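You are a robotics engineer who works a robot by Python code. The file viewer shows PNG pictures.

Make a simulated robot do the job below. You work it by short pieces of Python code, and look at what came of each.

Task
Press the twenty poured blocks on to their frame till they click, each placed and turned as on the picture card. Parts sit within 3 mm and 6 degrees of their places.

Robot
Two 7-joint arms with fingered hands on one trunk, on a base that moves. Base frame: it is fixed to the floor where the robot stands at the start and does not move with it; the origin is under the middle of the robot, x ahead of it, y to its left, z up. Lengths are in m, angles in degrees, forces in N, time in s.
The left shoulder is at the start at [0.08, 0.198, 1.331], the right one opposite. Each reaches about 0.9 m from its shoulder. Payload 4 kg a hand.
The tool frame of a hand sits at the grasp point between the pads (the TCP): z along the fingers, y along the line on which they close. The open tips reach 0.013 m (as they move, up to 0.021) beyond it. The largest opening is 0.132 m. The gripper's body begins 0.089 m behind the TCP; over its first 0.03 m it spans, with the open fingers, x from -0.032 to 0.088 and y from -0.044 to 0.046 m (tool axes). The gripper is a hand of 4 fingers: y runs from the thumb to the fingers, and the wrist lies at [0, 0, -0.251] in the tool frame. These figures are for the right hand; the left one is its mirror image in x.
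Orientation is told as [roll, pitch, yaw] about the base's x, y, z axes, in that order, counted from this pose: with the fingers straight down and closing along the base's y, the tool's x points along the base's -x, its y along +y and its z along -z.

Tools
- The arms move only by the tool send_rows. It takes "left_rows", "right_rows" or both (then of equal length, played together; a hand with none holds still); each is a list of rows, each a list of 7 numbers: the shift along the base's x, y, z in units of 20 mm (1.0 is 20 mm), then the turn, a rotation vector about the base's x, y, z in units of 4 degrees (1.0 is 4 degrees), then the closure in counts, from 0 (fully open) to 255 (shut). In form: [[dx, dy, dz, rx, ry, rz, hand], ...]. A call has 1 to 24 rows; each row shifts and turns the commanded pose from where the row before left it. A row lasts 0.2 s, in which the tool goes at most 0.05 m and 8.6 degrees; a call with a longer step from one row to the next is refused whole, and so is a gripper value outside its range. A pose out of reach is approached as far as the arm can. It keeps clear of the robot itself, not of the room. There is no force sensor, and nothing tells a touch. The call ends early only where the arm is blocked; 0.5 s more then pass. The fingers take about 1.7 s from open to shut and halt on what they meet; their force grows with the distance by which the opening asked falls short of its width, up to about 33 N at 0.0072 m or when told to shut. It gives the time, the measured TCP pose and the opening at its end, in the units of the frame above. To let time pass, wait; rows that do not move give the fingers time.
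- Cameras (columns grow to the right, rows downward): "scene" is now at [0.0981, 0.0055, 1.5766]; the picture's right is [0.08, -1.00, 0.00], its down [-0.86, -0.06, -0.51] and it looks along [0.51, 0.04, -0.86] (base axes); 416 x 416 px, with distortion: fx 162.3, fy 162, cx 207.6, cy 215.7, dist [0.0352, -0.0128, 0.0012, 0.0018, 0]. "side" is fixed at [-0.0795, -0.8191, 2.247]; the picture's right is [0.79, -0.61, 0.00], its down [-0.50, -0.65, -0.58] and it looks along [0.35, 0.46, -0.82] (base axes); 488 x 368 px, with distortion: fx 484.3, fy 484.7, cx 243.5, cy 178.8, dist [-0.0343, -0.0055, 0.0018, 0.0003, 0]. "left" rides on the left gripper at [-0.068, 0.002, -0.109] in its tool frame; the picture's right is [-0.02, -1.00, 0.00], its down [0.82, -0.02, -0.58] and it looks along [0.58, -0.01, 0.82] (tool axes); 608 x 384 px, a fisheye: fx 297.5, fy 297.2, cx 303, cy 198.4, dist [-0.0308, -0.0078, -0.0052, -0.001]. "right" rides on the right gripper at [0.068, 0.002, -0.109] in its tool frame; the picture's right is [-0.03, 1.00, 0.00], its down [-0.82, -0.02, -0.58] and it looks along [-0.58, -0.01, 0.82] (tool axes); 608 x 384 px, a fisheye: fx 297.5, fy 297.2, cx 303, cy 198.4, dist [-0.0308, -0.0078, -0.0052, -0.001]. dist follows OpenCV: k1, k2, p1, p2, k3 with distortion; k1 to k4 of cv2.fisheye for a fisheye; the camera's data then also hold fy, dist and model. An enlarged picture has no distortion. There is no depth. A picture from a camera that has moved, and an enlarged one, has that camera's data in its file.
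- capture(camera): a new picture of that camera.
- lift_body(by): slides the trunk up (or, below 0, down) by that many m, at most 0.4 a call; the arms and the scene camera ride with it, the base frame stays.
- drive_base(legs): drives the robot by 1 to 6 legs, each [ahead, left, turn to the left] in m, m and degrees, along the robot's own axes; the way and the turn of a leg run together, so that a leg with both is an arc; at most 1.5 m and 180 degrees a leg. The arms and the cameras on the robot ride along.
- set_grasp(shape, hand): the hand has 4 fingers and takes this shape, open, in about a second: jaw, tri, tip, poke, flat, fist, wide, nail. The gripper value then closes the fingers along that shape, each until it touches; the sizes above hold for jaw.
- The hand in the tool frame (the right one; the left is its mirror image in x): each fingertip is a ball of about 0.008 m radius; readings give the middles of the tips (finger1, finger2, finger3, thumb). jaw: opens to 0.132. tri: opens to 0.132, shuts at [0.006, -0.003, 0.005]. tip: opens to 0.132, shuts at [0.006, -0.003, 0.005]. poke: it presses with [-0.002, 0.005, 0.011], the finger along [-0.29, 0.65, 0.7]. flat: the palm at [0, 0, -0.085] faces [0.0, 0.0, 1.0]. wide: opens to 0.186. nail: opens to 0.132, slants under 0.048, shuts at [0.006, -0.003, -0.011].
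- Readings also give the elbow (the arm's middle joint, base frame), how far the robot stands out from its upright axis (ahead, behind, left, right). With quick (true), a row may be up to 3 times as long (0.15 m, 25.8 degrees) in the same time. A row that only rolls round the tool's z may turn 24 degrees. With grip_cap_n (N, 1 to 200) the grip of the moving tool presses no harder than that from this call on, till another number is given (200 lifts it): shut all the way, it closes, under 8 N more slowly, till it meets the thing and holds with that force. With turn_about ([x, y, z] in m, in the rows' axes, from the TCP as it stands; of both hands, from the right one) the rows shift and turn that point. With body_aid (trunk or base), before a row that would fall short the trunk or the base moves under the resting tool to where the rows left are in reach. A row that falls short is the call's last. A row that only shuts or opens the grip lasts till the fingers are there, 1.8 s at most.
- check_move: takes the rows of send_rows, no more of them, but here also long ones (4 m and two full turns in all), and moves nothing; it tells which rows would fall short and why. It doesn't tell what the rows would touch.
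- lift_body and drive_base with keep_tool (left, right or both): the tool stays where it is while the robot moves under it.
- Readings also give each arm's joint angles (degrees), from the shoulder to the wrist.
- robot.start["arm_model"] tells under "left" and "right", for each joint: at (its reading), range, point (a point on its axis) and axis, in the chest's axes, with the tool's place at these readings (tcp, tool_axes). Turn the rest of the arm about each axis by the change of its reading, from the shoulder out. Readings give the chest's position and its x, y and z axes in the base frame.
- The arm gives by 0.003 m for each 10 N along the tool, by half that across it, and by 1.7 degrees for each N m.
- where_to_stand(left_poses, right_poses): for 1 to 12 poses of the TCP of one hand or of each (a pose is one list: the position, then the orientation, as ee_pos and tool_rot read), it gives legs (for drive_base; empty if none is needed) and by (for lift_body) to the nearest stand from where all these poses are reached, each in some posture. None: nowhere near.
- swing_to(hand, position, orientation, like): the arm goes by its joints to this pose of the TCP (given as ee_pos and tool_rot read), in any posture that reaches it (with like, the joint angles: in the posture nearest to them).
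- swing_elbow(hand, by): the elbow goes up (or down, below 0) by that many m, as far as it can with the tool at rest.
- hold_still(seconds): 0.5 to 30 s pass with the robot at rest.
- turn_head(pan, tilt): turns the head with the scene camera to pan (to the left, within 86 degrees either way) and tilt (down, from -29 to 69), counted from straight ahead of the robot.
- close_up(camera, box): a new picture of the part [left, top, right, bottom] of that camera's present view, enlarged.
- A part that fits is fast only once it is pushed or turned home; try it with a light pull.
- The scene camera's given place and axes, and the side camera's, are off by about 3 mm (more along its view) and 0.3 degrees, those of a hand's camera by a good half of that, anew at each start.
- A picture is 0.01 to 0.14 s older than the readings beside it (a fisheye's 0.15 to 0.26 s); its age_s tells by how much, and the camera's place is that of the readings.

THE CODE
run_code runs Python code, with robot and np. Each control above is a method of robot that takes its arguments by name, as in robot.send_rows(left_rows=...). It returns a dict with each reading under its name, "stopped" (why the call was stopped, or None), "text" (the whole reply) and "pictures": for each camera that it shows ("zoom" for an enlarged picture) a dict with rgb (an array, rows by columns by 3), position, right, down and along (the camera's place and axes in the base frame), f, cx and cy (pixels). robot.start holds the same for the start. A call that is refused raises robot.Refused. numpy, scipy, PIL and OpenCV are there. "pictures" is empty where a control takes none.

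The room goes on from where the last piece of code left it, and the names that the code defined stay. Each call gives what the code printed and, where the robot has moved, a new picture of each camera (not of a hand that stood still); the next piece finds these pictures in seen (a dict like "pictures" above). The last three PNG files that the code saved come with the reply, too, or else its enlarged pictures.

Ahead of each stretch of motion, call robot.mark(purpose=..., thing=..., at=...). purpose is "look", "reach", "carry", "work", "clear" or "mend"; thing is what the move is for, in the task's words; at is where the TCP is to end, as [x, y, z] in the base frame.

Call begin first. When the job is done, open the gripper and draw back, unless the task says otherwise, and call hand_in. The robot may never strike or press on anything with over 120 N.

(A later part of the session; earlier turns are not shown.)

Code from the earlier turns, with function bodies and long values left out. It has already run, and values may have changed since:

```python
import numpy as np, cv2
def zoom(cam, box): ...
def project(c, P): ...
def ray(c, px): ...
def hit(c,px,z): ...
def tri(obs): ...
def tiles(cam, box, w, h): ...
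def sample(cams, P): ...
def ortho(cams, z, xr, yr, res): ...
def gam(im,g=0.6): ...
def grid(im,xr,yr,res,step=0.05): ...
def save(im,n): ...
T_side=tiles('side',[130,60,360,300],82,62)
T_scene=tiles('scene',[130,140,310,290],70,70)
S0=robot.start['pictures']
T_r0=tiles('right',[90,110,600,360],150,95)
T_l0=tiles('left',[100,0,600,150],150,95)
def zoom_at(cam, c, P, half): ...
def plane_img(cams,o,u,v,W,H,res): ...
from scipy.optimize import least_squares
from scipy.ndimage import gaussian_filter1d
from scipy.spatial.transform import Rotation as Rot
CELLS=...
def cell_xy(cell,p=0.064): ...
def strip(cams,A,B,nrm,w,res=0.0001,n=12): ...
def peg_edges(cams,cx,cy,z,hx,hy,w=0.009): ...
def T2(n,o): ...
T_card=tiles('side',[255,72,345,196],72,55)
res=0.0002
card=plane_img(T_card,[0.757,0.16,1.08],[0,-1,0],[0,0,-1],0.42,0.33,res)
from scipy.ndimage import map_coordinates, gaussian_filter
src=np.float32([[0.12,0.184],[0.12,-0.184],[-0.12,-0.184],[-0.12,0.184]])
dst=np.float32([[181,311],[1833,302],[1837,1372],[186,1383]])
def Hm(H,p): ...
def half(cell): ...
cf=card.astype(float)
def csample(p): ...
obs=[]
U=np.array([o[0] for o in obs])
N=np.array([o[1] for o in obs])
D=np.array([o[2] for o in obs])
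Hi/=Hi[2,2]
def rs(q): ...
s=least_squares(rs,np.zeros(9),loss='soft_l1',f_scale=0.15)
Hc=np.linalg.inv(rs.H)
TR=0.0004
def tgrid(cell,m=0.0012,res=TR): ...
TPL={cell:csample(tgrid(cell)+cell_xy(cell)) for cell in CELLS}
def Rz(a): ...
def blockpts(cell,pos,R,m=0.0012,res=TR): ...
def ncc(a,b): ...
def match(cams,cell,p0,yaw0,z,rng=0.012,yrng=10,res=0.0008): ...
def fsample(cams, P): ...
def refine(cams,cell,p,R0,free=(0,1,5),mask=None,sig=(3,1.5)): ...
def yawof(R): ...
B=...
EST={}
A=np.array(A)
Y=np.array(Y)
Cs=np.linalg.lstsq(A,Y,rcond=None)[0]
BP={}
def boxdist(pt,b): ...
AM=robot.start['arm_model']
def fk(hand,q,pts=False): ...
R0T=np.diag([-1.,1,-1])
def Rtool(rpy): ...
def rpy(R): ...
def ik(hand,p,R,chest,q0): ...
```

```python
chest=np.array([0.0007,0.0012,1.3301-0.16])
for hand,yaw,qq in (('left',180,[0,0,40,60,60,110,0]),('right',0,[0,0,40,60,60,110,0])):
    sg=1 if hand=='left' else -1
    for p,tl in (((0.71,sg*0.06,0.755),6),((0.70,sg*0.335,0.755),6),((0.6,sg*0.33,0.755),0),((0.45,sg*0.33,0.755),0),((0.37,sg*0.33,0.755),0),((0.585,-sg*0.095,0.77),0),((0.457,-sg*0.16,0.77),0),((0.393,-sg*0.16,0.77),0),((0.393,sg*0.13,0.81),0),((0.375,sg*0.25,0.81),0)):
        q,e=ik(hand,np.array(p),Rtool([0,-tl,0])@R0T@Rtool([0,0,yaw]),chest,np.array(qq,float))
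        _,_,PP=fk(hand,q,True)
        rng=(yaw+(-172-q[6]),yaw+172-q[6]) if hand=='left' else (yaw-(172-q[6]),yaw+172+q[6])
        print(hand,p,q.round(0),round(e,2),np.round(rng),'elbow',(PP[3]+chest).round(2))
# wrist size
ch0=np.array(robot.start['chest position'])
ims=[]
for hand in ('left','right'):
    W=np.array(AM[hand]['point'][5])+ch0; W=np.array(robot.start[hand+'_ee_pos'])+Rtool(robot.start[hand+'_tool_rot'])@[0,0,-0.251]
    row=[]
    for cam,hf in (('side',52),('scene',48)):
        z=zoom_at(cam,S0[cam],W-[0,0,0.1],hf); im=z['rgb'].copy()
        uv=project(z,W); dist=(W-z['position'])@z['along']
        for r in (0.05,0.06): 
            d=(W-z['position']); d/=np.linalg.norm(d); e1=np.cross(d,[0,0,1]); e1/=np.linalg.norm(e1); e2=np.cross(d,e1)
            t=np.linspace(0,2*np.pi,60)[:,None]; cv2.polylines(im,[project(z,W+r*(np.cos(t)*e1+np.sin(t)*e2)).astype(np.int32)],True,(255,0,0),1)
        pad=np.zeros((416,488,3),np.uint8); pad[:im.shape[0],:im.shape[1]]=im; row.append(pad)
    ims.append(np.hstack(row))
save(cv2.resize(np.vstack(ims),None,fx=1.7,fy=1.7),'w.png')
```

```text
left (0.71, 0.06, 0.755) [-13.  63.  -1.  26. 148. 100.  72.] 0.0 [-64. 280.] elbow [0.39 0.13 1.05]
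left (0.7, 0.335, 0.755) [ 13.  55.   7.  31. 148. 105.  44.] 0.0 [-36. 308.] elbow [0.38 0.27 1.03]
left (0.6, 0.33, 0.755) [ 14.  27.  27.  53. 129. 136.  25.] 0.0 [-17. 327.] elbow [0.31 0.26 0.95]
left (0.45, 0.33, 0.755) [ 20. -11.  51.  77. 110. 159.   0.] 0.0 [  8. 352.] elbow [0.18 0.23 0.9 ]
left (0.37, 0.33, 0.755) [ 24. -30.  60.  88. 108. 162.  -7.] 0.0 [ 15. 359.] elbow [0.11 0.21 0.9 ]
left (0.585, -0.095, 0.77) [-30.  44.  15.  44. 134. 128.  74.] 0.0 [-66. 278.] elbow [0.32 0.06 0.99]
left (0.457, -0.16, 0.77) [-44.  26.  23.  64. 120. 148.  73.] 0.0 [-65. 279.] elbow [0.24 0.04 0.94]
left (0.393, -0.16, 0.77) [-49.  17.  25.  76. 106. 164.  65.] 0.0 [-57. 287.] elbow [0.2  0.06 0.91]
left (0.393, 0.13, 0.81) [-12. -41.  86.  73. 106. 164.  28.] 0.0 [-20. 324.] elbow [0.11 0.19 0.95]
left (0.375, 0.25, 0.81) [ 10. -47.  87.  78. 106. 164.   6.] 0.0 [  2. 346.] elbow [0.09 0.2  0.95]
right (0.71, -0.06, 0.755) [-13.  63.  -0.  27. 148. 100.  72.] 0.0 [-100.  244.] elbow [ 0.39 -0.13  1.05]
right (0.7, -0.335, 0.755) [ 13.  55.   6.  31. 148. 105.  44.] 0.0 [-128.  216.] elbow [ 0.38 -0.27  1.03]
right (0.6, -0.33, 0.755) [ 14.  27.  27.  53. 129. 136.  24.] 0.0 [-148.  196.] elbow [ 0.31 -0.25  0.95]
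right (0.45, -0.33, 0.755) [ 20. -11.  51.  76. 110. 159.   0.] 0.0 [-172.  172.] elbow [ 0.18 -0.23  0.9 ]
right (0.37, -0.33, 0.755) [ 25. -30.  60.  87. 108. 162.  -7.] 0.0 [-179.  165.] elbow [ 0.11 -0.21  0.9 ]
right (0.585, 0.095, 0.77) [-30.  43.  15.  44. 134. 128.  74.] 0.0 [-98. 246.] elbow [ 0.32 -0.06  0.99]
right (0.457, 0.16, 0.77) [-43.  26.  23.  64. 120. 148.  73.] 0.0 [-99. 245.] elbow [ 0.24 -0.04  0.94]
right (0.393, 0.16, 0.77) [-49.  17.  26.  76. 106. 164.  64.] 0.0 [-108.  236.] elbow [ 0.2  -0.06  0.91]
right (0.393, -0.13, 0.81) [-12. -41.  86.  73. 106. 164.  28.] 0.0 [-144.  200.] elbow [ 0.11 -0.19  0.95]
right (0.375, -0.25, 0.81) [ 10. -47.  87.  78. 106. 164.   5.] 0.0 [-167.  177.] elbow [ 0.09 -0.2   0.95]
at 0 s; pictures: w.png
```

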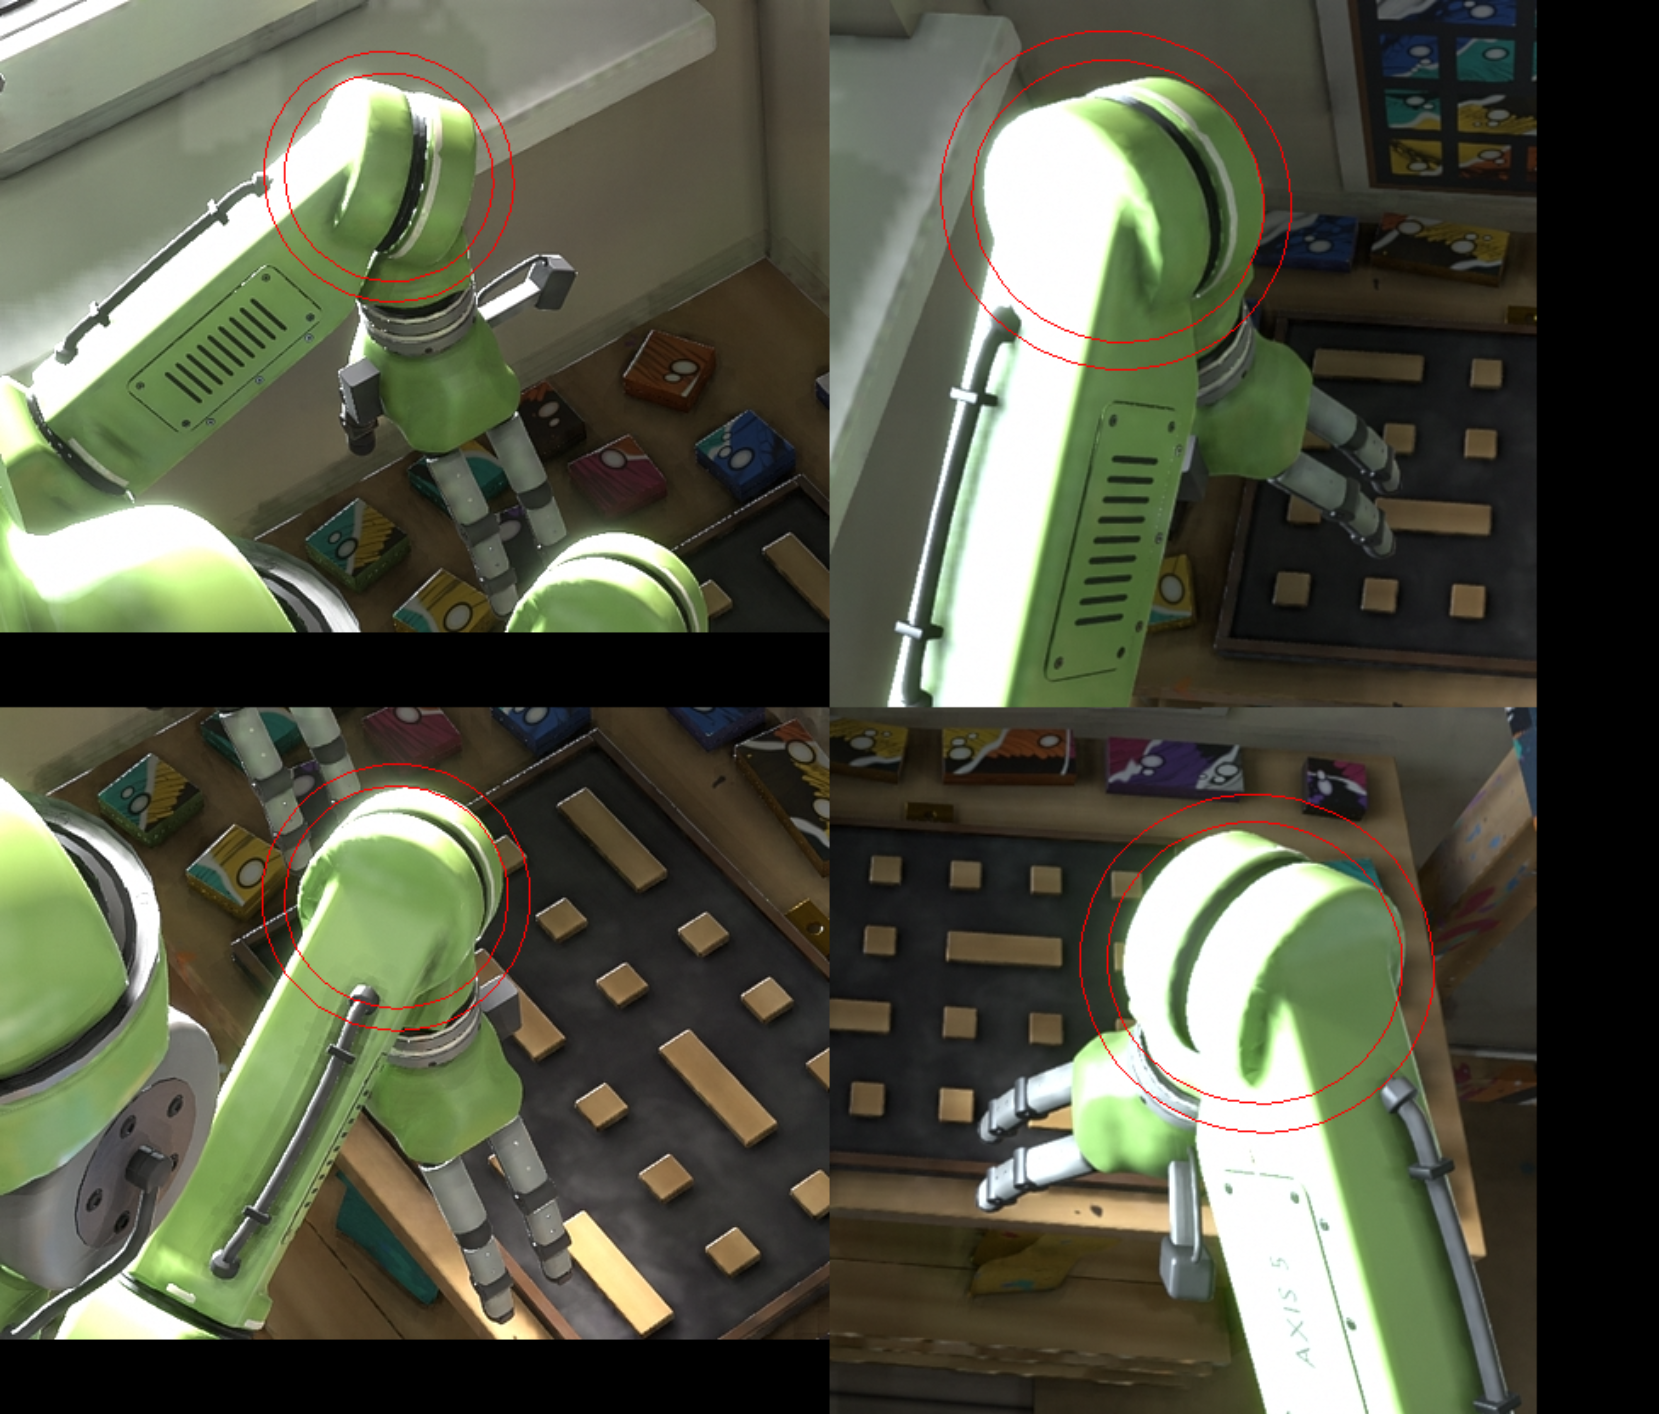

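```python
def Rt(psi,tilt=0.,az=0.):
    # hand yaw psi; the wrist leans by tilt toward azimuth az
    ax=np.array([-np.sin(np.radians(az)),np.cos(np.radians(az)),0])
    return Rot.from_rotvec(ax*np.radians(tilt)).as_matrix()@Rz(psi)@R0T
def pose6(p,R): return [float(v) for v in list(p)+list(rpy(R))]
LP=[pose6((0.711,0.084,0.757),Rt(172,7,172)),pose6((0.711,0.215,0.757),Rt(178,7,178)),pose6((0.619,0.345,0.755),Rt(300,11,300)),pose6((0.585,-0.093,0.76),Rt(270,11,270)),pose6((0.457,-0.157,0.80),Rt(90)),pose6((0.393,-0.03,0.80),Rt(90)),pose6((0.369,0.346,0.79),Rt(281,10,281)),pose6((0.383,0.26,0.80),Rt(197))]
RP=[pose6((0.709,-0.062,0.757),Rt(4,7,184)),pose6((0.707,-0.2,0.757),Rt(0,7,180)),pose6((0.697,-0.335,0.757),Rt(-5,5,175)),pose6((0.393,0.163,0.80),Rt(-90)),pose6((0.393,-0.125,0.80),Rt(0,7,180)),pose6((0.376,-0.253,0.80),Rt(16)),pose6((0.371,-0.337,0.80),Rt(6))]
r=robot.where_to_stand(left_poses=LP,right_poses=RP); print(r['text'])
for hand,PS in (('left',LP),('right',RP)):
  for dz in (-0.13,-0.15,-0.17):
    ch=np.array([0.0007,0.0012,1.3301+dz]); print(hand,dz,[round(ik(hand,np.array(p[:3]),Rtool(p[3:]),ch,np.array([0,0,40,60,100,130,0.]))[1],1) for p in PS])
```

```text
legs: None
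by: None
left -0.13 [np.float64(0.0), np.float64(0.0), np.float64(0.0), np.float64(3.5), np.float64(0.0), np.float64(0.0), np.float64(0.0), np.float64(0.0)]
left -0.15 [np.float64(0.0), np.float64(0.0), np.float64(0.0), np.float64(0.0), np.float64(0.0), np.float64(0.0), np.float64(0.0), np.float64(0.0)]
left -0.17 [np.float64(0.0), np.float64(0.0), np.float64(0.0), np.float64(0.0), np.float64(0.0), np.float64(0.0), np.float64(0.0), np.float64(0.0)]
right -0.13 [np.float64(0.0), np.float64(0.0), np.float64(0.0), np.float64(0.0), np.float64(0.0), np.float64(0.0), np.float64(0.0)]
right -0.15 [np.float64(0.0), np.float64(0.0), np.float64(0.0), np.float64(0.0), np.float64(0.0), np.float64(0.0), np.float64(0.0)]
right -0.17 [np.float64(0.0), np.float64(0.0), np.float64(0.0), np.float64(0.0), np.float64(0.0), np.float64(0.0), np.float64(0.0)]
at 0 s; pictures: scene, side
```

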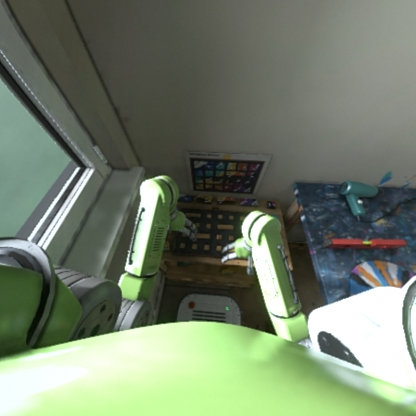

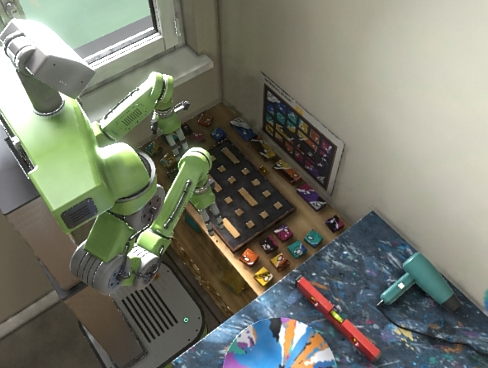

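```python
for k,PS in (('left_poses',LP),('right_poses',RP)):
    for p in PS:
        r=robot.where_to_stand(**{k:[p]}); print(k,np.round(p,2),r['text'].replace('\n',' '))
print(robot.where_to_stand(left_poses=LP)['text'],robot.where_to_stand(right_poses=RP)['text'])
```

```text
left_poses [7.10e-01 8.00e-02 7.60e-01 0.00e+00 7.00e+00 1.72e+02] legs: [[0.0, 0.0, -30.0]] by: -0.3
left_poses [  0.71   0.22   0.76   0.     7.   178.  ] legs: [[0.0, 0.0, -30.0]] by: -0.3
left_poses [  0.62   0.34   0.76   0.    11.   -60.  ] legs: [[0.0, 0.075, 0.0], [0.0, 0.0, -15.0]] by: -0.3
left_poses [  0.58  -0.09   0.76   0.    11.   -90.  ] legs: [[0.0, 0.0, -30.0]] by: -0.2
left_poses [ 0.46 -0.16  0.8   0.    0.   90.  ] legs: [[0.0, -0.075, 0.0]] by: -0.1
left_poses [ 3.9e-01 -3.0e-02  8.0e-01  0.0e+00  0.0e+00  9.0e+01] legs: [] by: 0.0
left_poses [  0.37   0.35   0.79   0.    10.   -79.  ] legs: [] by: 0.0
left_poses [   0.38    0.26    0.8     0.      0.   -163.  ] legs: [] by: 0.0
right_poses [ 0.71 -0.06  0.76  0.   -7.    4.  ] legs: [[0.0, 0.0, 30.0]] by: -0.3
right_poses [ 0.71 -0.2   0.76 -0.   -7.    0.  ] legs: [[0.0, 0.0, 30.0]] by: -0.3
right_poses [ 0.7  -0.34  0.76  0.   -5.   -5.  ] legs: [[0.0, -0.075, 0.0], [0.0, 0.0, 30.0]] by: -0.3
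right_poses [  0.39   0.16   0.8    0.     0.   -90.  ] legs: [[0.0, 0.0, 15.0]] by: -0.1
right_poses [ 0.39 -0.12  0.8  -0.   -7.    0.  ] legs: [] by: 0.0
right_poses [ 0.38 -0.25  0.8   0.    0.   16.  ] legs: [] by: 0.0
right_poses [ 0.37 -0.34  0.8   0.    0.    6.  ] legs: [] by: 0.0
legs: [[0.0, 0.0, -30.0]]
by: -0.1 legs: [[0.0, 0.0, 30.0]]
by: -0.1
at 0 s; pictures: scene, side
```

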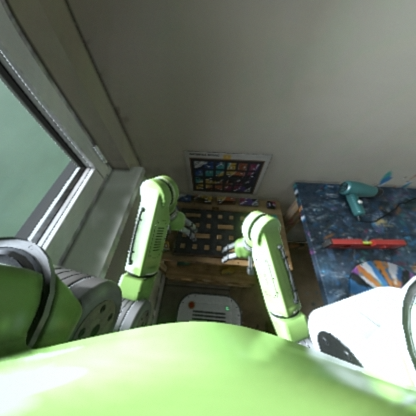

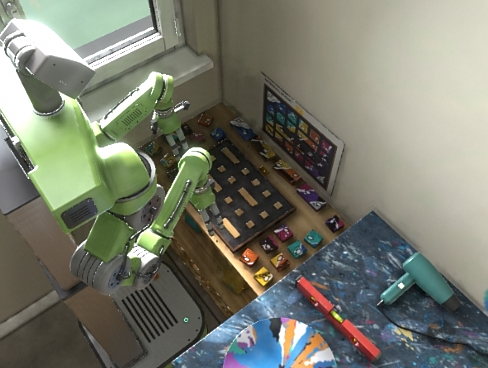

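```python
from scipy.spatial.transform import Slerp
ST={k:v for k,v in robot.start.items() if k!='pictures'}
def mpose(hand,st=None):
    st=st or ST; return np.array(st[hand+'_ee_pos']),Rtool(st[hand+'_tool_rot'])
def rows_from(seq,p0,R0):
    rows=[]
    for p,R,g in seq:
        rv=np.degrees(Rot.from_matrix(R@R0.T).as_rotvec())
        rows.append([float(v) for v in list((np.array(p)-p0)/0.02)+list(rv/4)]+[float(g)]); p0=np.array(p); R0=R
    return rows
def chk(hand,seq):
    r=robot.check_move(**{hand+'_rows':rows_from(seq,*mpose(hand))}); return r['text']
print(chk('right',[((0.5,-0.1,0.85),Rt(0),0),((0.709,-0.062,0.757),Rt(4,7,184),0)]))
print(chk('right',[((0.5,-0.2,0.85),Rt(0),0),((0.697,-0.335,0.757),Rt(-5,5,175),0)]))
print(chk('left',[((0.45,0.1,0.85),Rt(130),0),((0.585,-0.093,0.76),Rt(270,11,270),0)]))
```

```text
right hand would fall short: row 2 (row 2: the arm is stretched; short by 0.051 m and 2.0 degrees; the last pose is in reach with the trunk moved by -0.15 m; with body_aid the robot looks for a place from which the rows are in reach)
right fingertips at the last pose, as now bent (base frame): [[0.686, 0.009, 0.75], [0.722, 0.012, 0.754], [0.732, -0.136, 0.754], [0.696, -0.138, 0.75]]
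right hand would fall short: row 2 (row 2: the arm is stretched; short by 0.049 m and 1.0 degrees; the last pose is in reach with the trunk moved by -0.15 m; with body_aid the robot looks for a place from which the rows are in reach)
right fingertips at the last pose, as now bent (base frame): [[0.685, -0.261, 0.751], [0.721, -0.264, 0.754], [0.708, -0.412, 0.754], [0.672, -0.408, 0.751]]
left hand would fall short: row 2 (row 2: joint 7 at its end (1 is at the shoulder); short by 0.036 m and 19.0 degrees; the last pose is in reach with the trunk moved by -0.1 m; with body_aid the robot looks for a place from which the rows are in reach)
left fingertips at the last pose, as now bent (base frame): [[0.658, -0.11, 0.751], [0.658, -0.075, 0.758], [0.51, -0.075, 0.758], [0.51, -0.11, 0.751]]
at 0 s; pictures: scene, side
```

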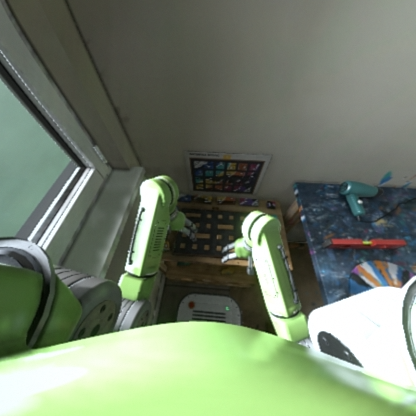

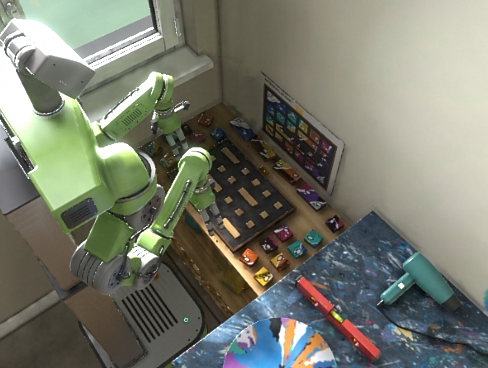

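```python
LOG=[]
def upd(r):
    global ST
    ST={k:v for k,v in r.items() if k!='pictures'}; LOG.append(ST)
    if r.get('stopped'): print('STOPPED:',r['stopped'])
    return r
def tv(tilt,az): return np.array([-np.sin(np.radians(az)),np.cos(np.radians(az))])*tilt
def Rq(q): return Rot.from_rotvec(np.radians([q[4],q[5],0])).as_matrix()@Rz(q[3])@R0T
def Q(p,psi,t=(0,0),g=0): return np.array([p[0],p[1],p[2],psi,t[0],t[1],g],float)
def qmeas(hand,near=None):
    p,R=mpose(hand); zz=-R[:,2]; ax=np.cross([0,0,1],zz); s=np.linalg.norm(ax); rv=ax/max(s,1e-9)*np.arctan2(s,zz[2])
    psi=yawof(Rot.from_rotvec(-rv).as_matrix()@R@R0T)
    if near is not None: psi+=360*np.round((near-psi)/360)
    return Q(p,psi,np.degrees(rv[:2]),0)
def prof(n):
    v=np.minimum(np.minimum(np.arange(1,n+1),np.arange(n,0,-1))/3.,1.); return np.cumsum(v)/v.sum()
def nrows(q0,q1,vp=0.035,vr=8.3):
    d=np.linalg.norm(q1[:3]-q0[:3]); a=abs(q1[3]-q0[3])+0.3*np.linalg.norm(q1[4:6]-q0[4:6]); a=max(a,np.linalg.norm(q1[4:6]-q0[4:6]))
    for n in range(1,80):
        m=np.diff(np.r_[0,prof(n)]).max()
        if m*d<=vp and m*a<=vr: return n
def seg(q0,q1,n=None,arc=0.,gfast=1.):
    n=n or nrows(q0,q1); out=[]
    for i,u in enumerate(prof(n)):
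        q=q0+(q1-q0)*u; q[2]+=arc*np.sin(np.pi*u)**0.7 if u<0.9999 else 0; q[6]=q0[6]+(q1[6]-q0[6])*min(1,gfast*(i+1)/n); out.append(q)
    return out
def torows(hand,qs,q0=None):
    q0=CMD[hand] if q0 is None else q0
    return rows_from([(q[:3],Rq(q),int(round(q[6]))) for q in qs],q0[:3],Rq(q0))
def show(hand):
    m=qmeas(hand,CMD[hand][3]); d=m-CMD[hand]; ft=np.array(ST[hand+'_fingertips'])
    print('%s t=%.1f meas %s psi %.1f | meas-cmd mm %s deg %s gap %.1f tipz %s j %s chest z %.4f'%(hand,ST['t'],m[:3].round(4),m[3],(d[:3]*1000).round(1),d[3:6].round(1),ST[hand+'_finger_gap']*1000,(ft[:,2]*1000).round(1),np.round(ST[hand+'_joint angles']).astype(int).tolist(),ST['chest position'][2]))
def go(left=None,right=None,check=True,**kw):
    P={h:list(qs) for h,qs in (('left',left),('right',right)) if qs is not None}
    n=max(len(v) for v in P.values())
    for h in P: P[h]+=[P[h][-1]]*(n-len(P[h]))
    k=int(np.ceil(n/24)); cuts=[int(round(i*n/k)) for i in range(k+1)]
    for a,b in zip(cuts[:-1],cuts[1:]):
        args={h+'_rows':torows(h,P[h][a:b]) for h in P}
        if check:
            t=robot.check_move(**args)['text']
            if 'short' in t: print('CHECK:',t); raise RuntimeError('would fall short')
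        r=upd(robot.send_rows(**args,**kw))
        for h in P: CMD[h]=P[h][b-1].copy()
        if r.get('stopped'):
            print(r['text']); raise RuntimeError('stopped')
    for h in P: show(h)
    return r
def gcount(gap): return 255*(1-gap/0.132)
robot.mark(purpose='reach',thing='orange poured block',at=[0.376,-0.253,0.797])
r=upd(robot.lift_body(by=-0.15)); print(r['text'])
CMD={h:qmeas(h) for h in ('left','right')}
qr=Q([*BP['R6'][0],0.797],15.7,g=gcount(0.056)); ql=Q([*BP['L6'][0],0.80],168.9,g=gcount(0.056))
pl=seg(CMD['left'],ql); pr=seg(CMD['right'],qr,n=12,arc=0.008)
print(len(pl))
print(robot.check_move(left_rows=torows('left',pl)[:24],right_rows=torows('right',pr+[pr[-1]]*12)[:min(24,len(pl))])['text'])
```

```text
t: 2.3
left_ee_pos: [0.3572, 0.1505, 0.8418]
left_tool_rot: [-0.1, -0.2, -0.1]
left_finger_gap: 0.1319
left_shape: jaw
left_fingertips: [[-0.0181, 0.0735, 0.0047], [0.0181, 0.0746, 0.0049], [0.0179, -0.0736, 0.005], [-0.0186, -0.074, 0.0051]]
left_joint angles: [-9.7, -55.0, 93.1, 80.4, 105.2, 164.5, -155.2]
left_elbow: [0.0737, 0.1992, 0.9796]
right_ee_pos: [0.2954, -0.1149, 0.7944]
right_tool_rot: [0.0, 0.1, 0.1]
right_finger_gap: 0.1316
right_shape: jaw
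right_fingertips: [[0.0183, 0.0732, 0.0055], [-0.0179, 0.0735, 0.0049], [-0.0178, -0.0735, 0.0043], [0.0185, -0.074, 0.0051]]
right_joint angles: [-20.9, -54.6, 70.3, 101.9, 107.4, 162.2, 38.4]
right_elbow: [0.0263, -0.2166, 0.9354]
trunk travel left (down, up): [-0.59, 0.25]
robot x, y, heading: [0.0013, 0.001, 0.1]
stands out: [0.451, 0.275, 0.282, 0.318]
chest position: [0.0006, 0.0001, 1.1861]
chest axes: [[1.0, 0.0, -0.0004], [0.0, 1.0, -0.0002], [0.0004, 0.0002, 1.0]]
head pan, tilt: [4.3, 59.1]
23
right hand would fall short: row 10, 11, 12 (row 10: the arm would meet the robot's body; short by 0.013 m and 1.0 degrees; the last pose is in reach with the trunk moved by 0.05 m; with body_aid the robot looks for a place from which the rows are in reach)
left fingertips at the last pose, as now bent (base frame): [[0.424, 0.214, 0.794], [0.459, 0.207, 0.794], [0.488, 0.352, 0.794], [0.452, 0.359, 0.794]]
right fingertips at the last pose, as now bent (base frame): [[0.339, -0.187, 0.792], [0.374, -0.178, 0.792], [0.414, -0.32, 0.792], [0.379, -0.33, 0.792]]
at 2 s; pictures: scene, right, left, side
```

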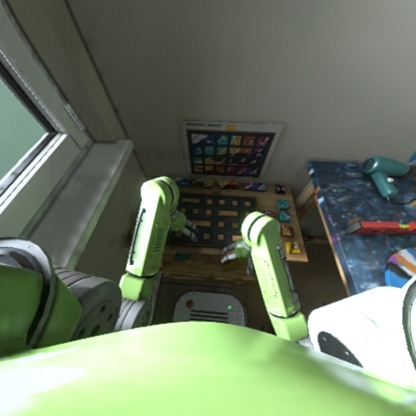

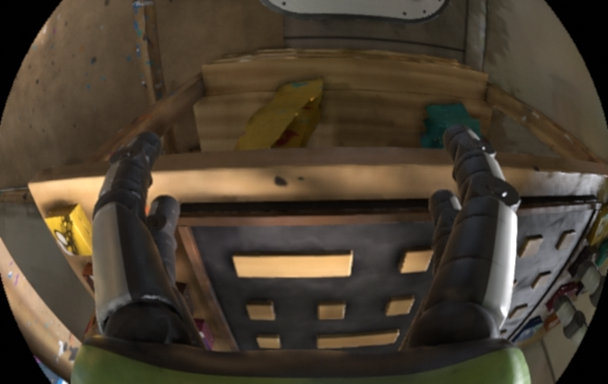

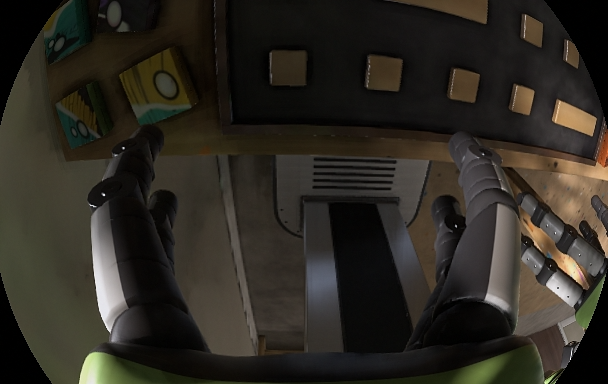

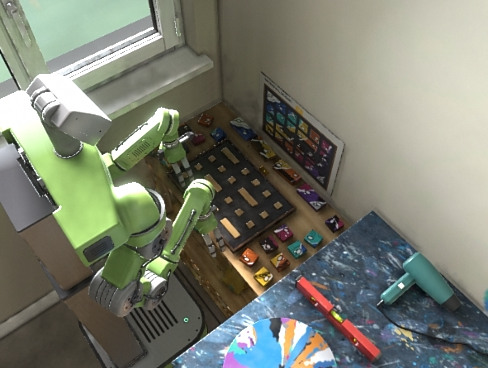

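```python
def chkq(hand,qs):
    t=robot.check_move(**{hand+'_rows':torows(hand,qs)})['text']
    return ' / '.join(l for l in t.split('\n') if 'fingertips' not in l).replace('; with body_aid the robot looks for a place from which the rows are in reach','')
G=gcount(0.056)
for z in (0.797,0.785,0.757):
    print(z,'R6',chkq('right',[Q([*BP['R6'][0],z],15.7,g=G)]))
    print(z,'R6 via',chkq('right',[Q([0.45,-0.2,0.79],10,g=G),Q([*BP['R6'][0],z],15.7,g=G)]))
    print(z,'R7 via',chkq('right',[Q([0.45,-0.3,0.79],10,g=G),Q([*BP['R7'][0],z],6,g=G)]))
    print(z,'L8',chkq('left',[Q([0.45,0.25,0.8],100,g=G),Q([*BP['L8'][0],z],197,g=G)]))
    print(z,'L7',chkq('left',[Q([0.45,0.25,0.8],140,g=G),Q([*BP['L7'][0],z],281,tv(10,281),g=G)]))
```

```text
0.797 R6 right hand would fall short: row 1 (row 1: the arm would meet the robot's body; short by 0.029 m and 3.0 degrees; the last pose is in reach with the trunk moved by 0.05 m)
0.797 R6 via right hand would fall short: row 2 (row 2: the arm would meet the robot's body; short by 0.029 m and 2.0 degrees; the last pose is in reach with the trunk moved by 0.05 m)
0.797 R7 via every row is in reach
0.797 L8 every row is in reach
0.797 L7 every row is in reach
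0.785 R6 right hand would fall short: row 1 (row 1: the arm would meet the robot's body; short by 0.028 m and 3.0 degrees; another posture of the arm reaches the last pose)
0.785 R6 via right hand would fall short: row 2 (row 2: the arm would meet the robot's body; short by 0.029 m and 2.0 degrees; another posture of the arm reaches the last pose)
0.785 R7 via every row is in reach
0.785 L8 every row is in reach
0.785 L7 every row is in reach
0.757 R6 right hand would fall short: row 1 (row 1: the arm would meet the robot's body; short by 0.026 m and 3.0 degrees; another posture of the arm reaches the last pose)
0.757 R6 via right hand would fall short: row 2 (row 2: the arm would meet the robot's body; short by 0.024 m and 1.0 degrees; another posture of the arm reaches the last pose)
0.757 R7 via every row is in reach
0.757 L8 every row is in reach
0.757 L7 every row is in reach
at 2 s; pictures: scene, side
```

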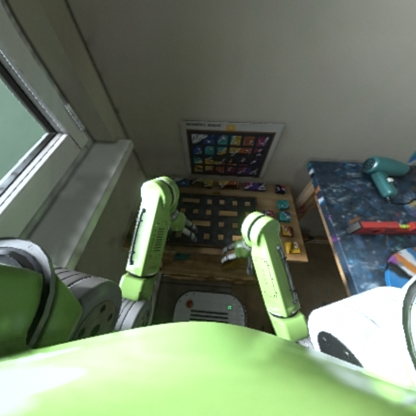

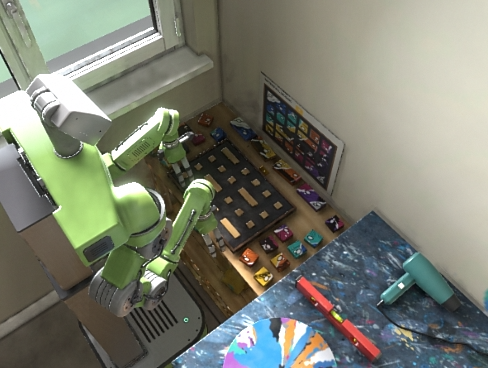

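```python
print('R6 tilt',[ (t,chkq('right',seg(CMD['right'],Q([*BP['R6'][0],0.797],15.7,tv(t,15.7),g=G),n=12)+[Q([*BP['R6'][0],0.757],15.7,tv(t,15.7),g=G)])[:60]) for t in (0,3,5)])
FC=np.array([0.4892,0.0027])
def tgt(b): return FC+cell_xy(B[b][0])
p5=seg(CMD['right'],Q([*BP['R5'][0],0.797],-2.5,g=G),n=8)
print('R5',chkq('right',p5+[Q([*BP['R5'][0],0.757],-2.5,g=G),Q([*tgt('R5'),0.805],-90,g=G),Q([*tgt('R5'),0.76],-90,g=G)]))
base=p5+[Q([*tgt('R5'),0.805],-90,g=G)]
print('R6 after X',chkq('right',base+seg(base[-1],Q([*BP['R6'][0],0.797],-74,g=G),n=10)+[Q([*BP['R6'][0],0.757],-74,g=G)]))
print('F4',chkq('right',base+[Q([0.707,-0.2,0.80],0,tv(6,180),g=G),Q([0.707,-0.2,0.757],0,tv(6,180),g=G),Q([*tgt('F4'),0.805],0,tv(6,180),g=G),Q([*tgt('F4'),0.76],0,tv(6,180),g=G)]))
print('F3',chkq('right',base+[Q([0.709,-0.06,0.80],4,tv(6,180),g=G),Q([0.709,-0.06,0.757],4,tv(6,180),g=G)]))
print('L1',chkq('left',[Q([0.5,0.25,0.8],150,g=G),Q([*BP['L1'][0],0.757],299.8,tv(11,300),g=G),Q([*tgt('L1'),0.8],270,tv(11,270),g=G),Q([*tgt('L1'),0.76],270,tv(11,270),g=G)]))
print('L6',chkq('left',[Q([*BP['L6'][0],0.8],169,g=G),Q([*tgt('L6'),0.8],90,g=G)]))
```

```text
R6 tilt [(0, 'right hand would fall short: row 10, 11, 12 (row 10: the arm'), (3, 'right hand would fall short: row 10, 11, 12 (row 10: the arm'), (5, 'right hand would fall short: row 11, 12 (row 11: the arm wou')]
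R5 right hand would fall short: row 10, 11 (row 10: the arm would meet the other arm; short by 0.026 m and 5.0 degrees; no clear posture reaches the last pose from here; it does with the base 0.071 m ahead and 0.071 to the left; it does with the tool turned by [0.0, 15.0, 0.0] degrees about the base axes)
R6 after X right hand would fall short: row 9, 10, 18, 19 (row 9: the arm would meet the other arm; short by 0.026 m and 5.0 degrees; another posture of the arm reaches the last pose)
F4 right hand would fall short: row 9 (row 9: the arm would meet the other arm; short by 0.026 m and 5.0 degrees; another posture of the arm reaches the last pose)
F3 right hand would fall short: row 9 (row 9: the arm would meet the other arm; short by 0.026 m and 5.0 degrees; another posture of the arm reaches the last pose)
L1 every row is in reach
L6 every row is in reach
at 2 s; pictures: scene, side
```

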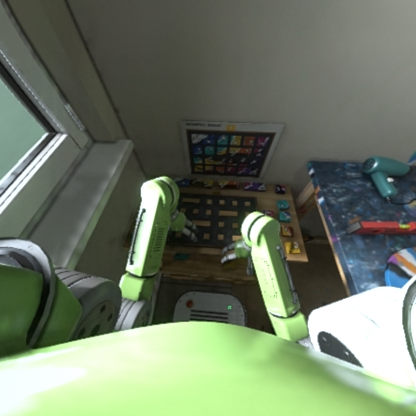

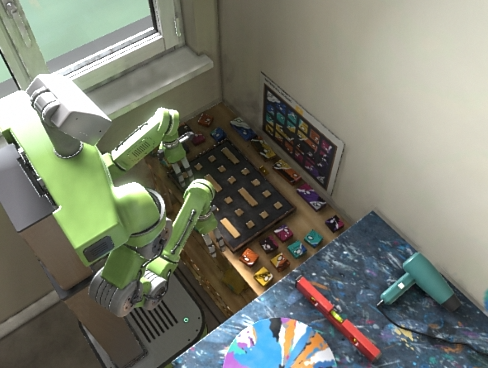

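```python
qr=Q([*BP['R5'][0],0.797],-2.5,g=G)
pr=seg(CMD['right'],qr,n=14,arc=0.010)
robot.mark(purpose='reach',thing='yellow-orange poured block',at=list(map(float,qr[:3])))
r=go(left=pl,right=pr)
print(r['text'])
```

```text
CHECK: right hand would fall short: row 8, 9, 10, 11, 12, 13, 14 (row 8: the arm would meet the robot's body; short by 0.012 m and 0.0 degrees; another posture of the arm reaches the last pose; with body_aid the robot looks for a place from which the rows are in reach)
left fingertips at the last pose, as now bent (base frame): [[0.424, 0.214, 0.794], [0.459, 0.207, 0.794], [0.488, 0.352, 0.794], [0.452, 0.359, 0.794]]
right fingertips at the last pose, as now bent (base frame): [[0.434, -0.257, 0.792], [0.47, -0.259, 0.792], [0.464, -0.406, 0.792], [0.428, -0.405, 0.792]]
Traceback (most recent call last):
  File "code19", line 5, in <module>
    r=go(left=pl,right=pr)
  File "code16", line 43, in go
    if 'short' in t: print('CHECK:',t); raise RuntimeError('would fall short')
                                        ^^^^^^^^^^^^^^^^^^^^^^^^^^^^^^^^^^^^^^
RuntimeError: would fall short
at 2 s; pictures: scene, side
```

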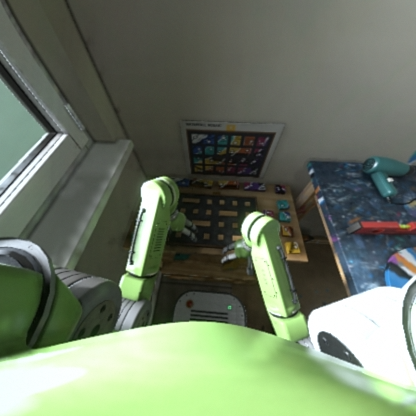

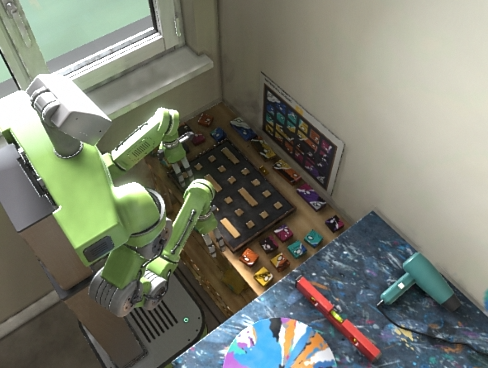

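```python
def bez(q0,q1,ctrl,n=None,arc=0.,gfast=1.):
    n=n or nrows(q0,q1)+1; out=seg(q0,q1,n,arc,gfast)
    for q,u in zip(out,prof(n)): q[:2]=(1-u)**2*q0[:2]+2*u*(1-u)*np.array(ctrl)+u*u*q1[:2]
    return out
for ctrl in ((0.45,-0.18),(0.47,-0.13),(0.52,-0.13)):
    pr=bez(CMD['right'],qr,ctrl,n=16,arc=0.010)
    t=robot.check_move(left_rows=torows('left',pl),right_rows=torows('right',pr+[pr[-1]]*(len(pl)-len(pr))))['text']
    print(ctrl,t[:150])
    if 'short' not in t: break
if 'short' not in t:
    r=go(left=pl,right=pr); print(r['text'])
```

```text
(0.45, -0.18) every row is in reach
left fingertips at the last pose, as now bent (base frame): [[0.424, 0.214, 0.794], [0.459, 0.207, 0.794], [0.488, 0.352, 0.794]
left t=8.3 meas [0.4562 0.2824 0.7996] psi 168.8 | meas-cmd mm [-0.5  0.5 -0.4] deg [-0.1 -0.1  0.1] gap 55.9 tipz [5.2 5.6 4.9 5.3] j [13, -22, 75, 61, 117, 152, 3] chest z 1.1888
right t=8.3 meas [ 0.4481 -0.3314  0.7969] psi -2.7 | meas-cmd mm [-0.8 -0.3 -0.1] deg [-0.2 -0.  -0.3] gap 55.4 tipz [5.3 4.8 4.8 5.5] j [20, -22, 76, 58, 120, 148, 13] chest z 1.1888
t: 8.3
left_ee_pos: [0.4562, 0.2824, 0.7996]
left_tool_rot: [0.1, -0.1, 168.8]
left_finger_gap: 0.0559
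left_shape: jaw
left_fingertips: [[-0.0175, 0.0356, 0.0052], [0.018, 0.0361, 0.0056], [0.018, -0.0366, 0.0049], [-0.0178, -0.036, 0.0053]]
left_joint angles: [12.8, -22.4, 75.2, 61.4, 116.9, 151.6, 3.0]
left_elbow: [0.1686, 0.2192, 0.9598]
right_ee_pos: [0.4481, -0.3314, 0.7969]
right_tool_rot: [0.0, -0.3, -2.7]
right_finger_gap: 0.0554
right_shape: jaw
right_fingertips: [[0.0181, 0.0362, 0.0053], [-0.0174, 0.0363, 0.0048], [-0.0176, -0.0357, 0.0048], [0.018, -0.0354, 0.0055]]
right_joint angles: [20.3, -22.0, 76.5, 58.3, 120.4, 147.7, 12.6]
right_elbow: [0.1714, -0.2317, 0.9652]
left joints allow a turn about the tool's z of: [180.0, -180.0]
right joints allow a turn about the tool's z of: [170.0, -190.0]
trunk travel left (down, up): [-0.595, 0.245]
robot x, y, heading: [0.0013, 0.001, 0.1]
stands out: [0.511, 0.275, 0.357, 0.401]
chest position: [0.0017, 0.0006, 1.1888]
chest axes: [[1.0, 0.0001, -0.0012], [-0.0001, 1.0, -0.0003], [0.0012, 0.0003, 1.0]]
head pan, tilt: [4.3, 59.0]
at 8 s; pictures: scene, right, left, side
```

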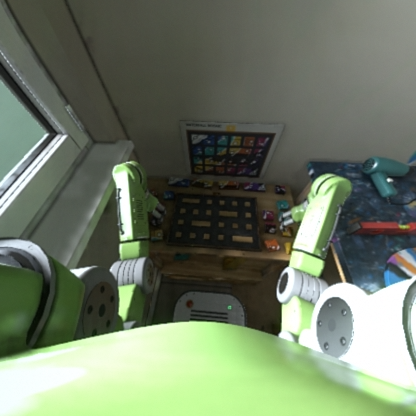

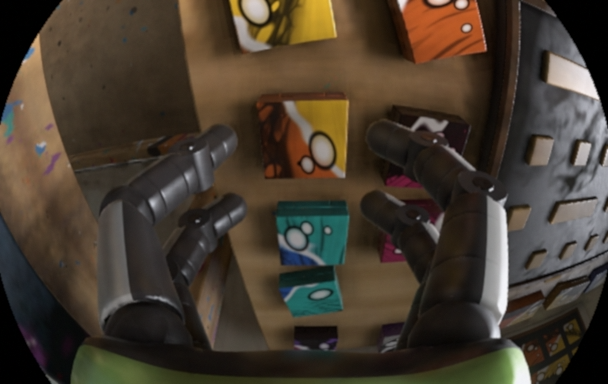

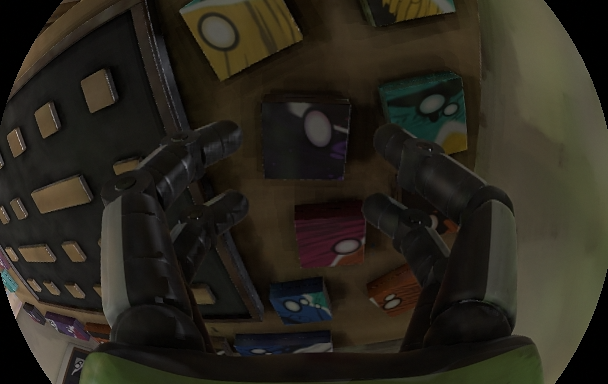

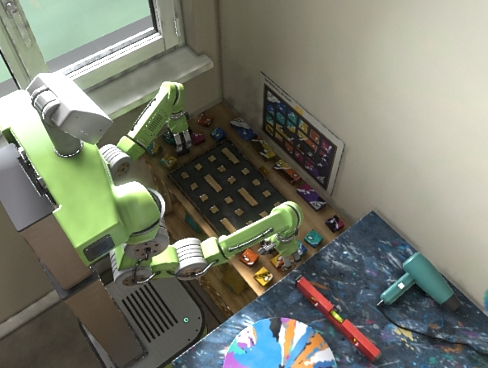

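```python
def hand_tiles(hand,boxes=((200,40,410,250),(60,60,250,250),(360,60,550,250))):
    return [zoom(hand,b) for b in boxes]
TR1=hand_tiles('right'); TL1=hand_tiles('left')
print([t['f'] for t in TR1])
def finger_view(hand,cams,xt):
    p,R=mpose(hand); res=0.0002
    Y,Z=np.meshgrid(np.arange(-0.09,0.09,res),np.arange(-0.08,0.03,res))
    P=p+xt*R[:,0]+Y[...,None]*R[:,1]+Z[...,None]*R[:,2]
    im=gam(sample(cams,P),0.5)
    for y in np.arange(-0.09,0.09,0.01): cv2.line(im,(int((y+0.09)/res),0),(int((y+0.09)/res),im.shape[0]),(0,160,0),1)
    for z in np.arange(-0.08,0.03,0.01): cv2.line(im,(0,int((z+0.08)/res)),(im.shape[1],int((z+0.08)/res)),(0,160,0),1)
    for t in ST[hand+'_fingertips']:
        if t[0]*xt>0: cv2.circle(im,(int((t[1]+0.09)/res),int((t[2]+0.08)/res)),int(0.008/res),(255,0,0),1)
    return im
cr=robot.capture(camera='right')['pictures']['right']; cl=robot.capture(camera='left')['pictures']['left']
save(np.vstack([np.hstack([finger_view('right',TR1,0.018),finger_view('right',TR1,-0.018)]),np.hstack([finger_view('right',[cr],0.018),finger_view('left',TL1,-0.018)])]),'a.png')
for hand,T,bs in (('right',TR1,('R5','R3','R7')),('left',TL1,('L6','L4','L8'))):
    for b in bs:
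        p,yw=BP[b]
        for free in ((0,1,2,5),(0,1,2,3,4,5)):
            P,R,sc=refine(T,B[b][0],[*p,0.758],Rz(yw),free=free,sig=(5,2.5,1.5))
            print(b,P.round(4),((P[:2]-p)*1000).round(1),Rot.from_matrix(R).as_euler('xyz',degrees=True).round(1),round(sc,3))
```

```text
[726.0, 543.1, 528.3]
R5 [ 0.4481 -0.3323  0.7587] [-0.8 -1.2] [ 0.   0.  87.2] 0.976
R5 [ 0.4479 -0.3323  0.7593] [-1.1 -1.2] [ 1.   0.2 87. ] 0.977
R3 [ 0.5259 -0.3315  0.7573] [ 0.2 -1.2] [  0.    0.  -92.8] 0.985
R3 [ 0.5259 -0.3315  0.7572] [ 0.2 -1.2] [ -0.1  -0.  -92.8] 0.984
R7 [ 0.3713 -0.3393  0.7509] [ 0.6 -2.2] [ 0.   0.  94.3] 0.827
R7 [ 0.3743 -0.3378  0.7557] [ 3.6 -0.8] [30.   4.5 91. ] 0.73
L6 [0.457  0.2836 0.7589] [0.3 1.7] [ 0.  0. 79.] 0.976
L6 [0.4571 0.2836 0.7587] [0.4 1.7] [-0.5 -0.1 79. ] 0.976
L4 [0.5358 0.2896 0.7591] [0.2 2.1] [ 0.   0.  -4.3] 0.961
L4 [0.5446 0.2908 0.748 ] [9.  3.3] [10.3 12.5  1.4] 0.49
L8 [0.3833 0.2625 0.7584] [0.5 1.9] [  0.    0.  106.2] 0.943
L8 [0.3847 0.2633 0.7589] [1.9 2.6] [ 22.1   3.3 101.6] 0.797
at 8 s; pictures: a.png
```

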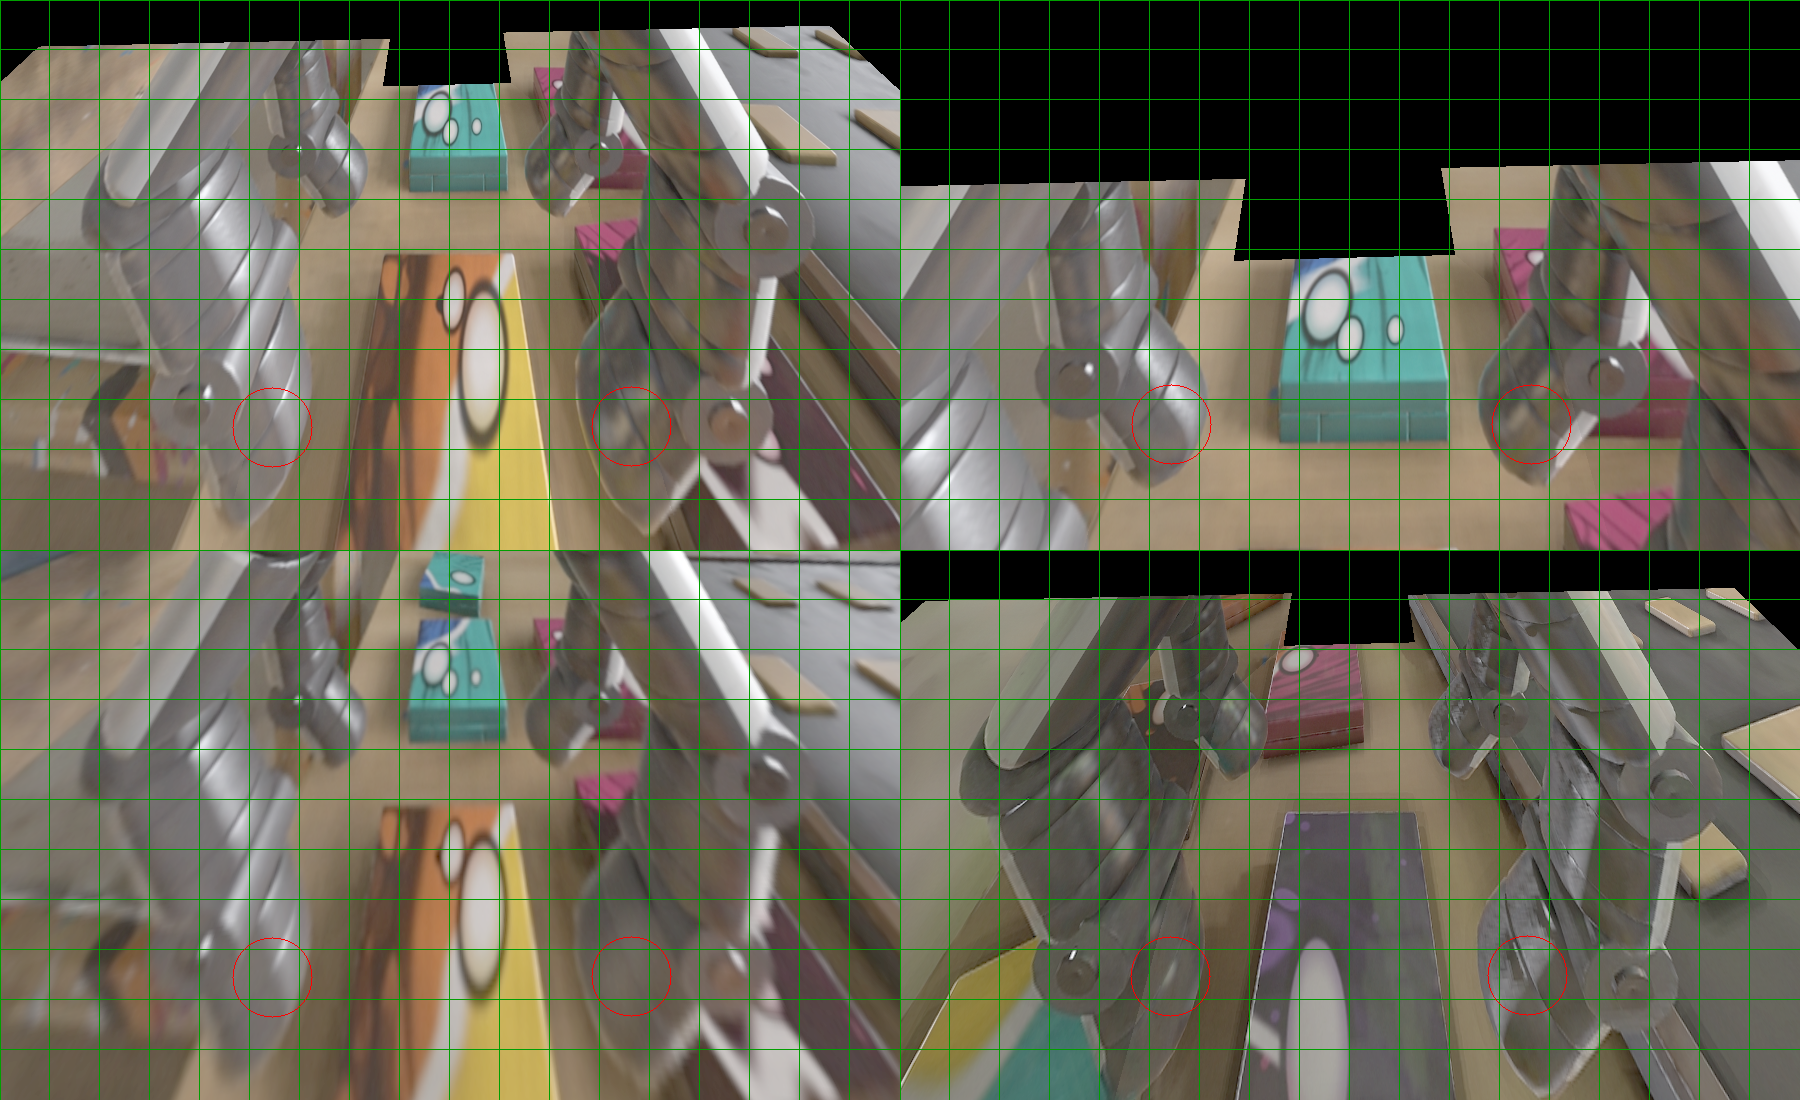

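```python
def mark(purpose,thing,q): robot.mark(purpose=purpose,thing=thing,at=[round(float(v),4) for v in q[:3]])
def withg(q,g): q=q.copy(); q[6]=g; return q
def withz(q,z): q=q.copy(); q[2]=z; return q
q0=CMD['right'].copy(); qg=Q([0.4486,-0.3310,0.757],-2.6,g=G)
mark('reach','yellow-orange poured block',qg)
r=go(right=seg(q0,qg,n=5)+[qg,withg(qg,255)],grip_cap_n=25)
print(np.array(ST['right_fingertips']))
TG=hand_tiles('right',((190,10,420,240),))
P,R,sc=refine(TG,B['R5'][0],[0.4481,-0.3323,0.7587],Rz(87.2),free=(0,1,2,3,4,5),sig=(5,2.5,1.5))
print(P.round(4),Rot.from_matrix(R).as_euler('xyz',degrees=True).round(1),sc)
p,Rh=mpose('right'); print('in tool',(Rh.T@(P-p)*1000).round(1))
```

```text
right t=10.9 meas [ 0.4478 -0.3324  0.7568] psi -2.7 | meas-cmd mm [-0.8 -1.4 -0.2] deg [-0.1  0.1 -0.3] gap 42.8 tipz [4.2 5.2 5.5 4.5] j [20, -20, 67, 62, 126, 140, 18] chest z 1.1888
[[ 0.0183  0.0291  0.0042]
 [-0.0188  0.0293  0.0052]
 [-0.0187 -0.0284  0.0055]
 [ 0.0174 -0.0289  0.0045]]
[ 0.4488 -0.3316  0.7576] [ 0.6  0.2 86.8] 0.957387
in tool [-1.   0.9 -0.8]
at 11 s; pictures: scene, right, side, 145_zoom.png
```

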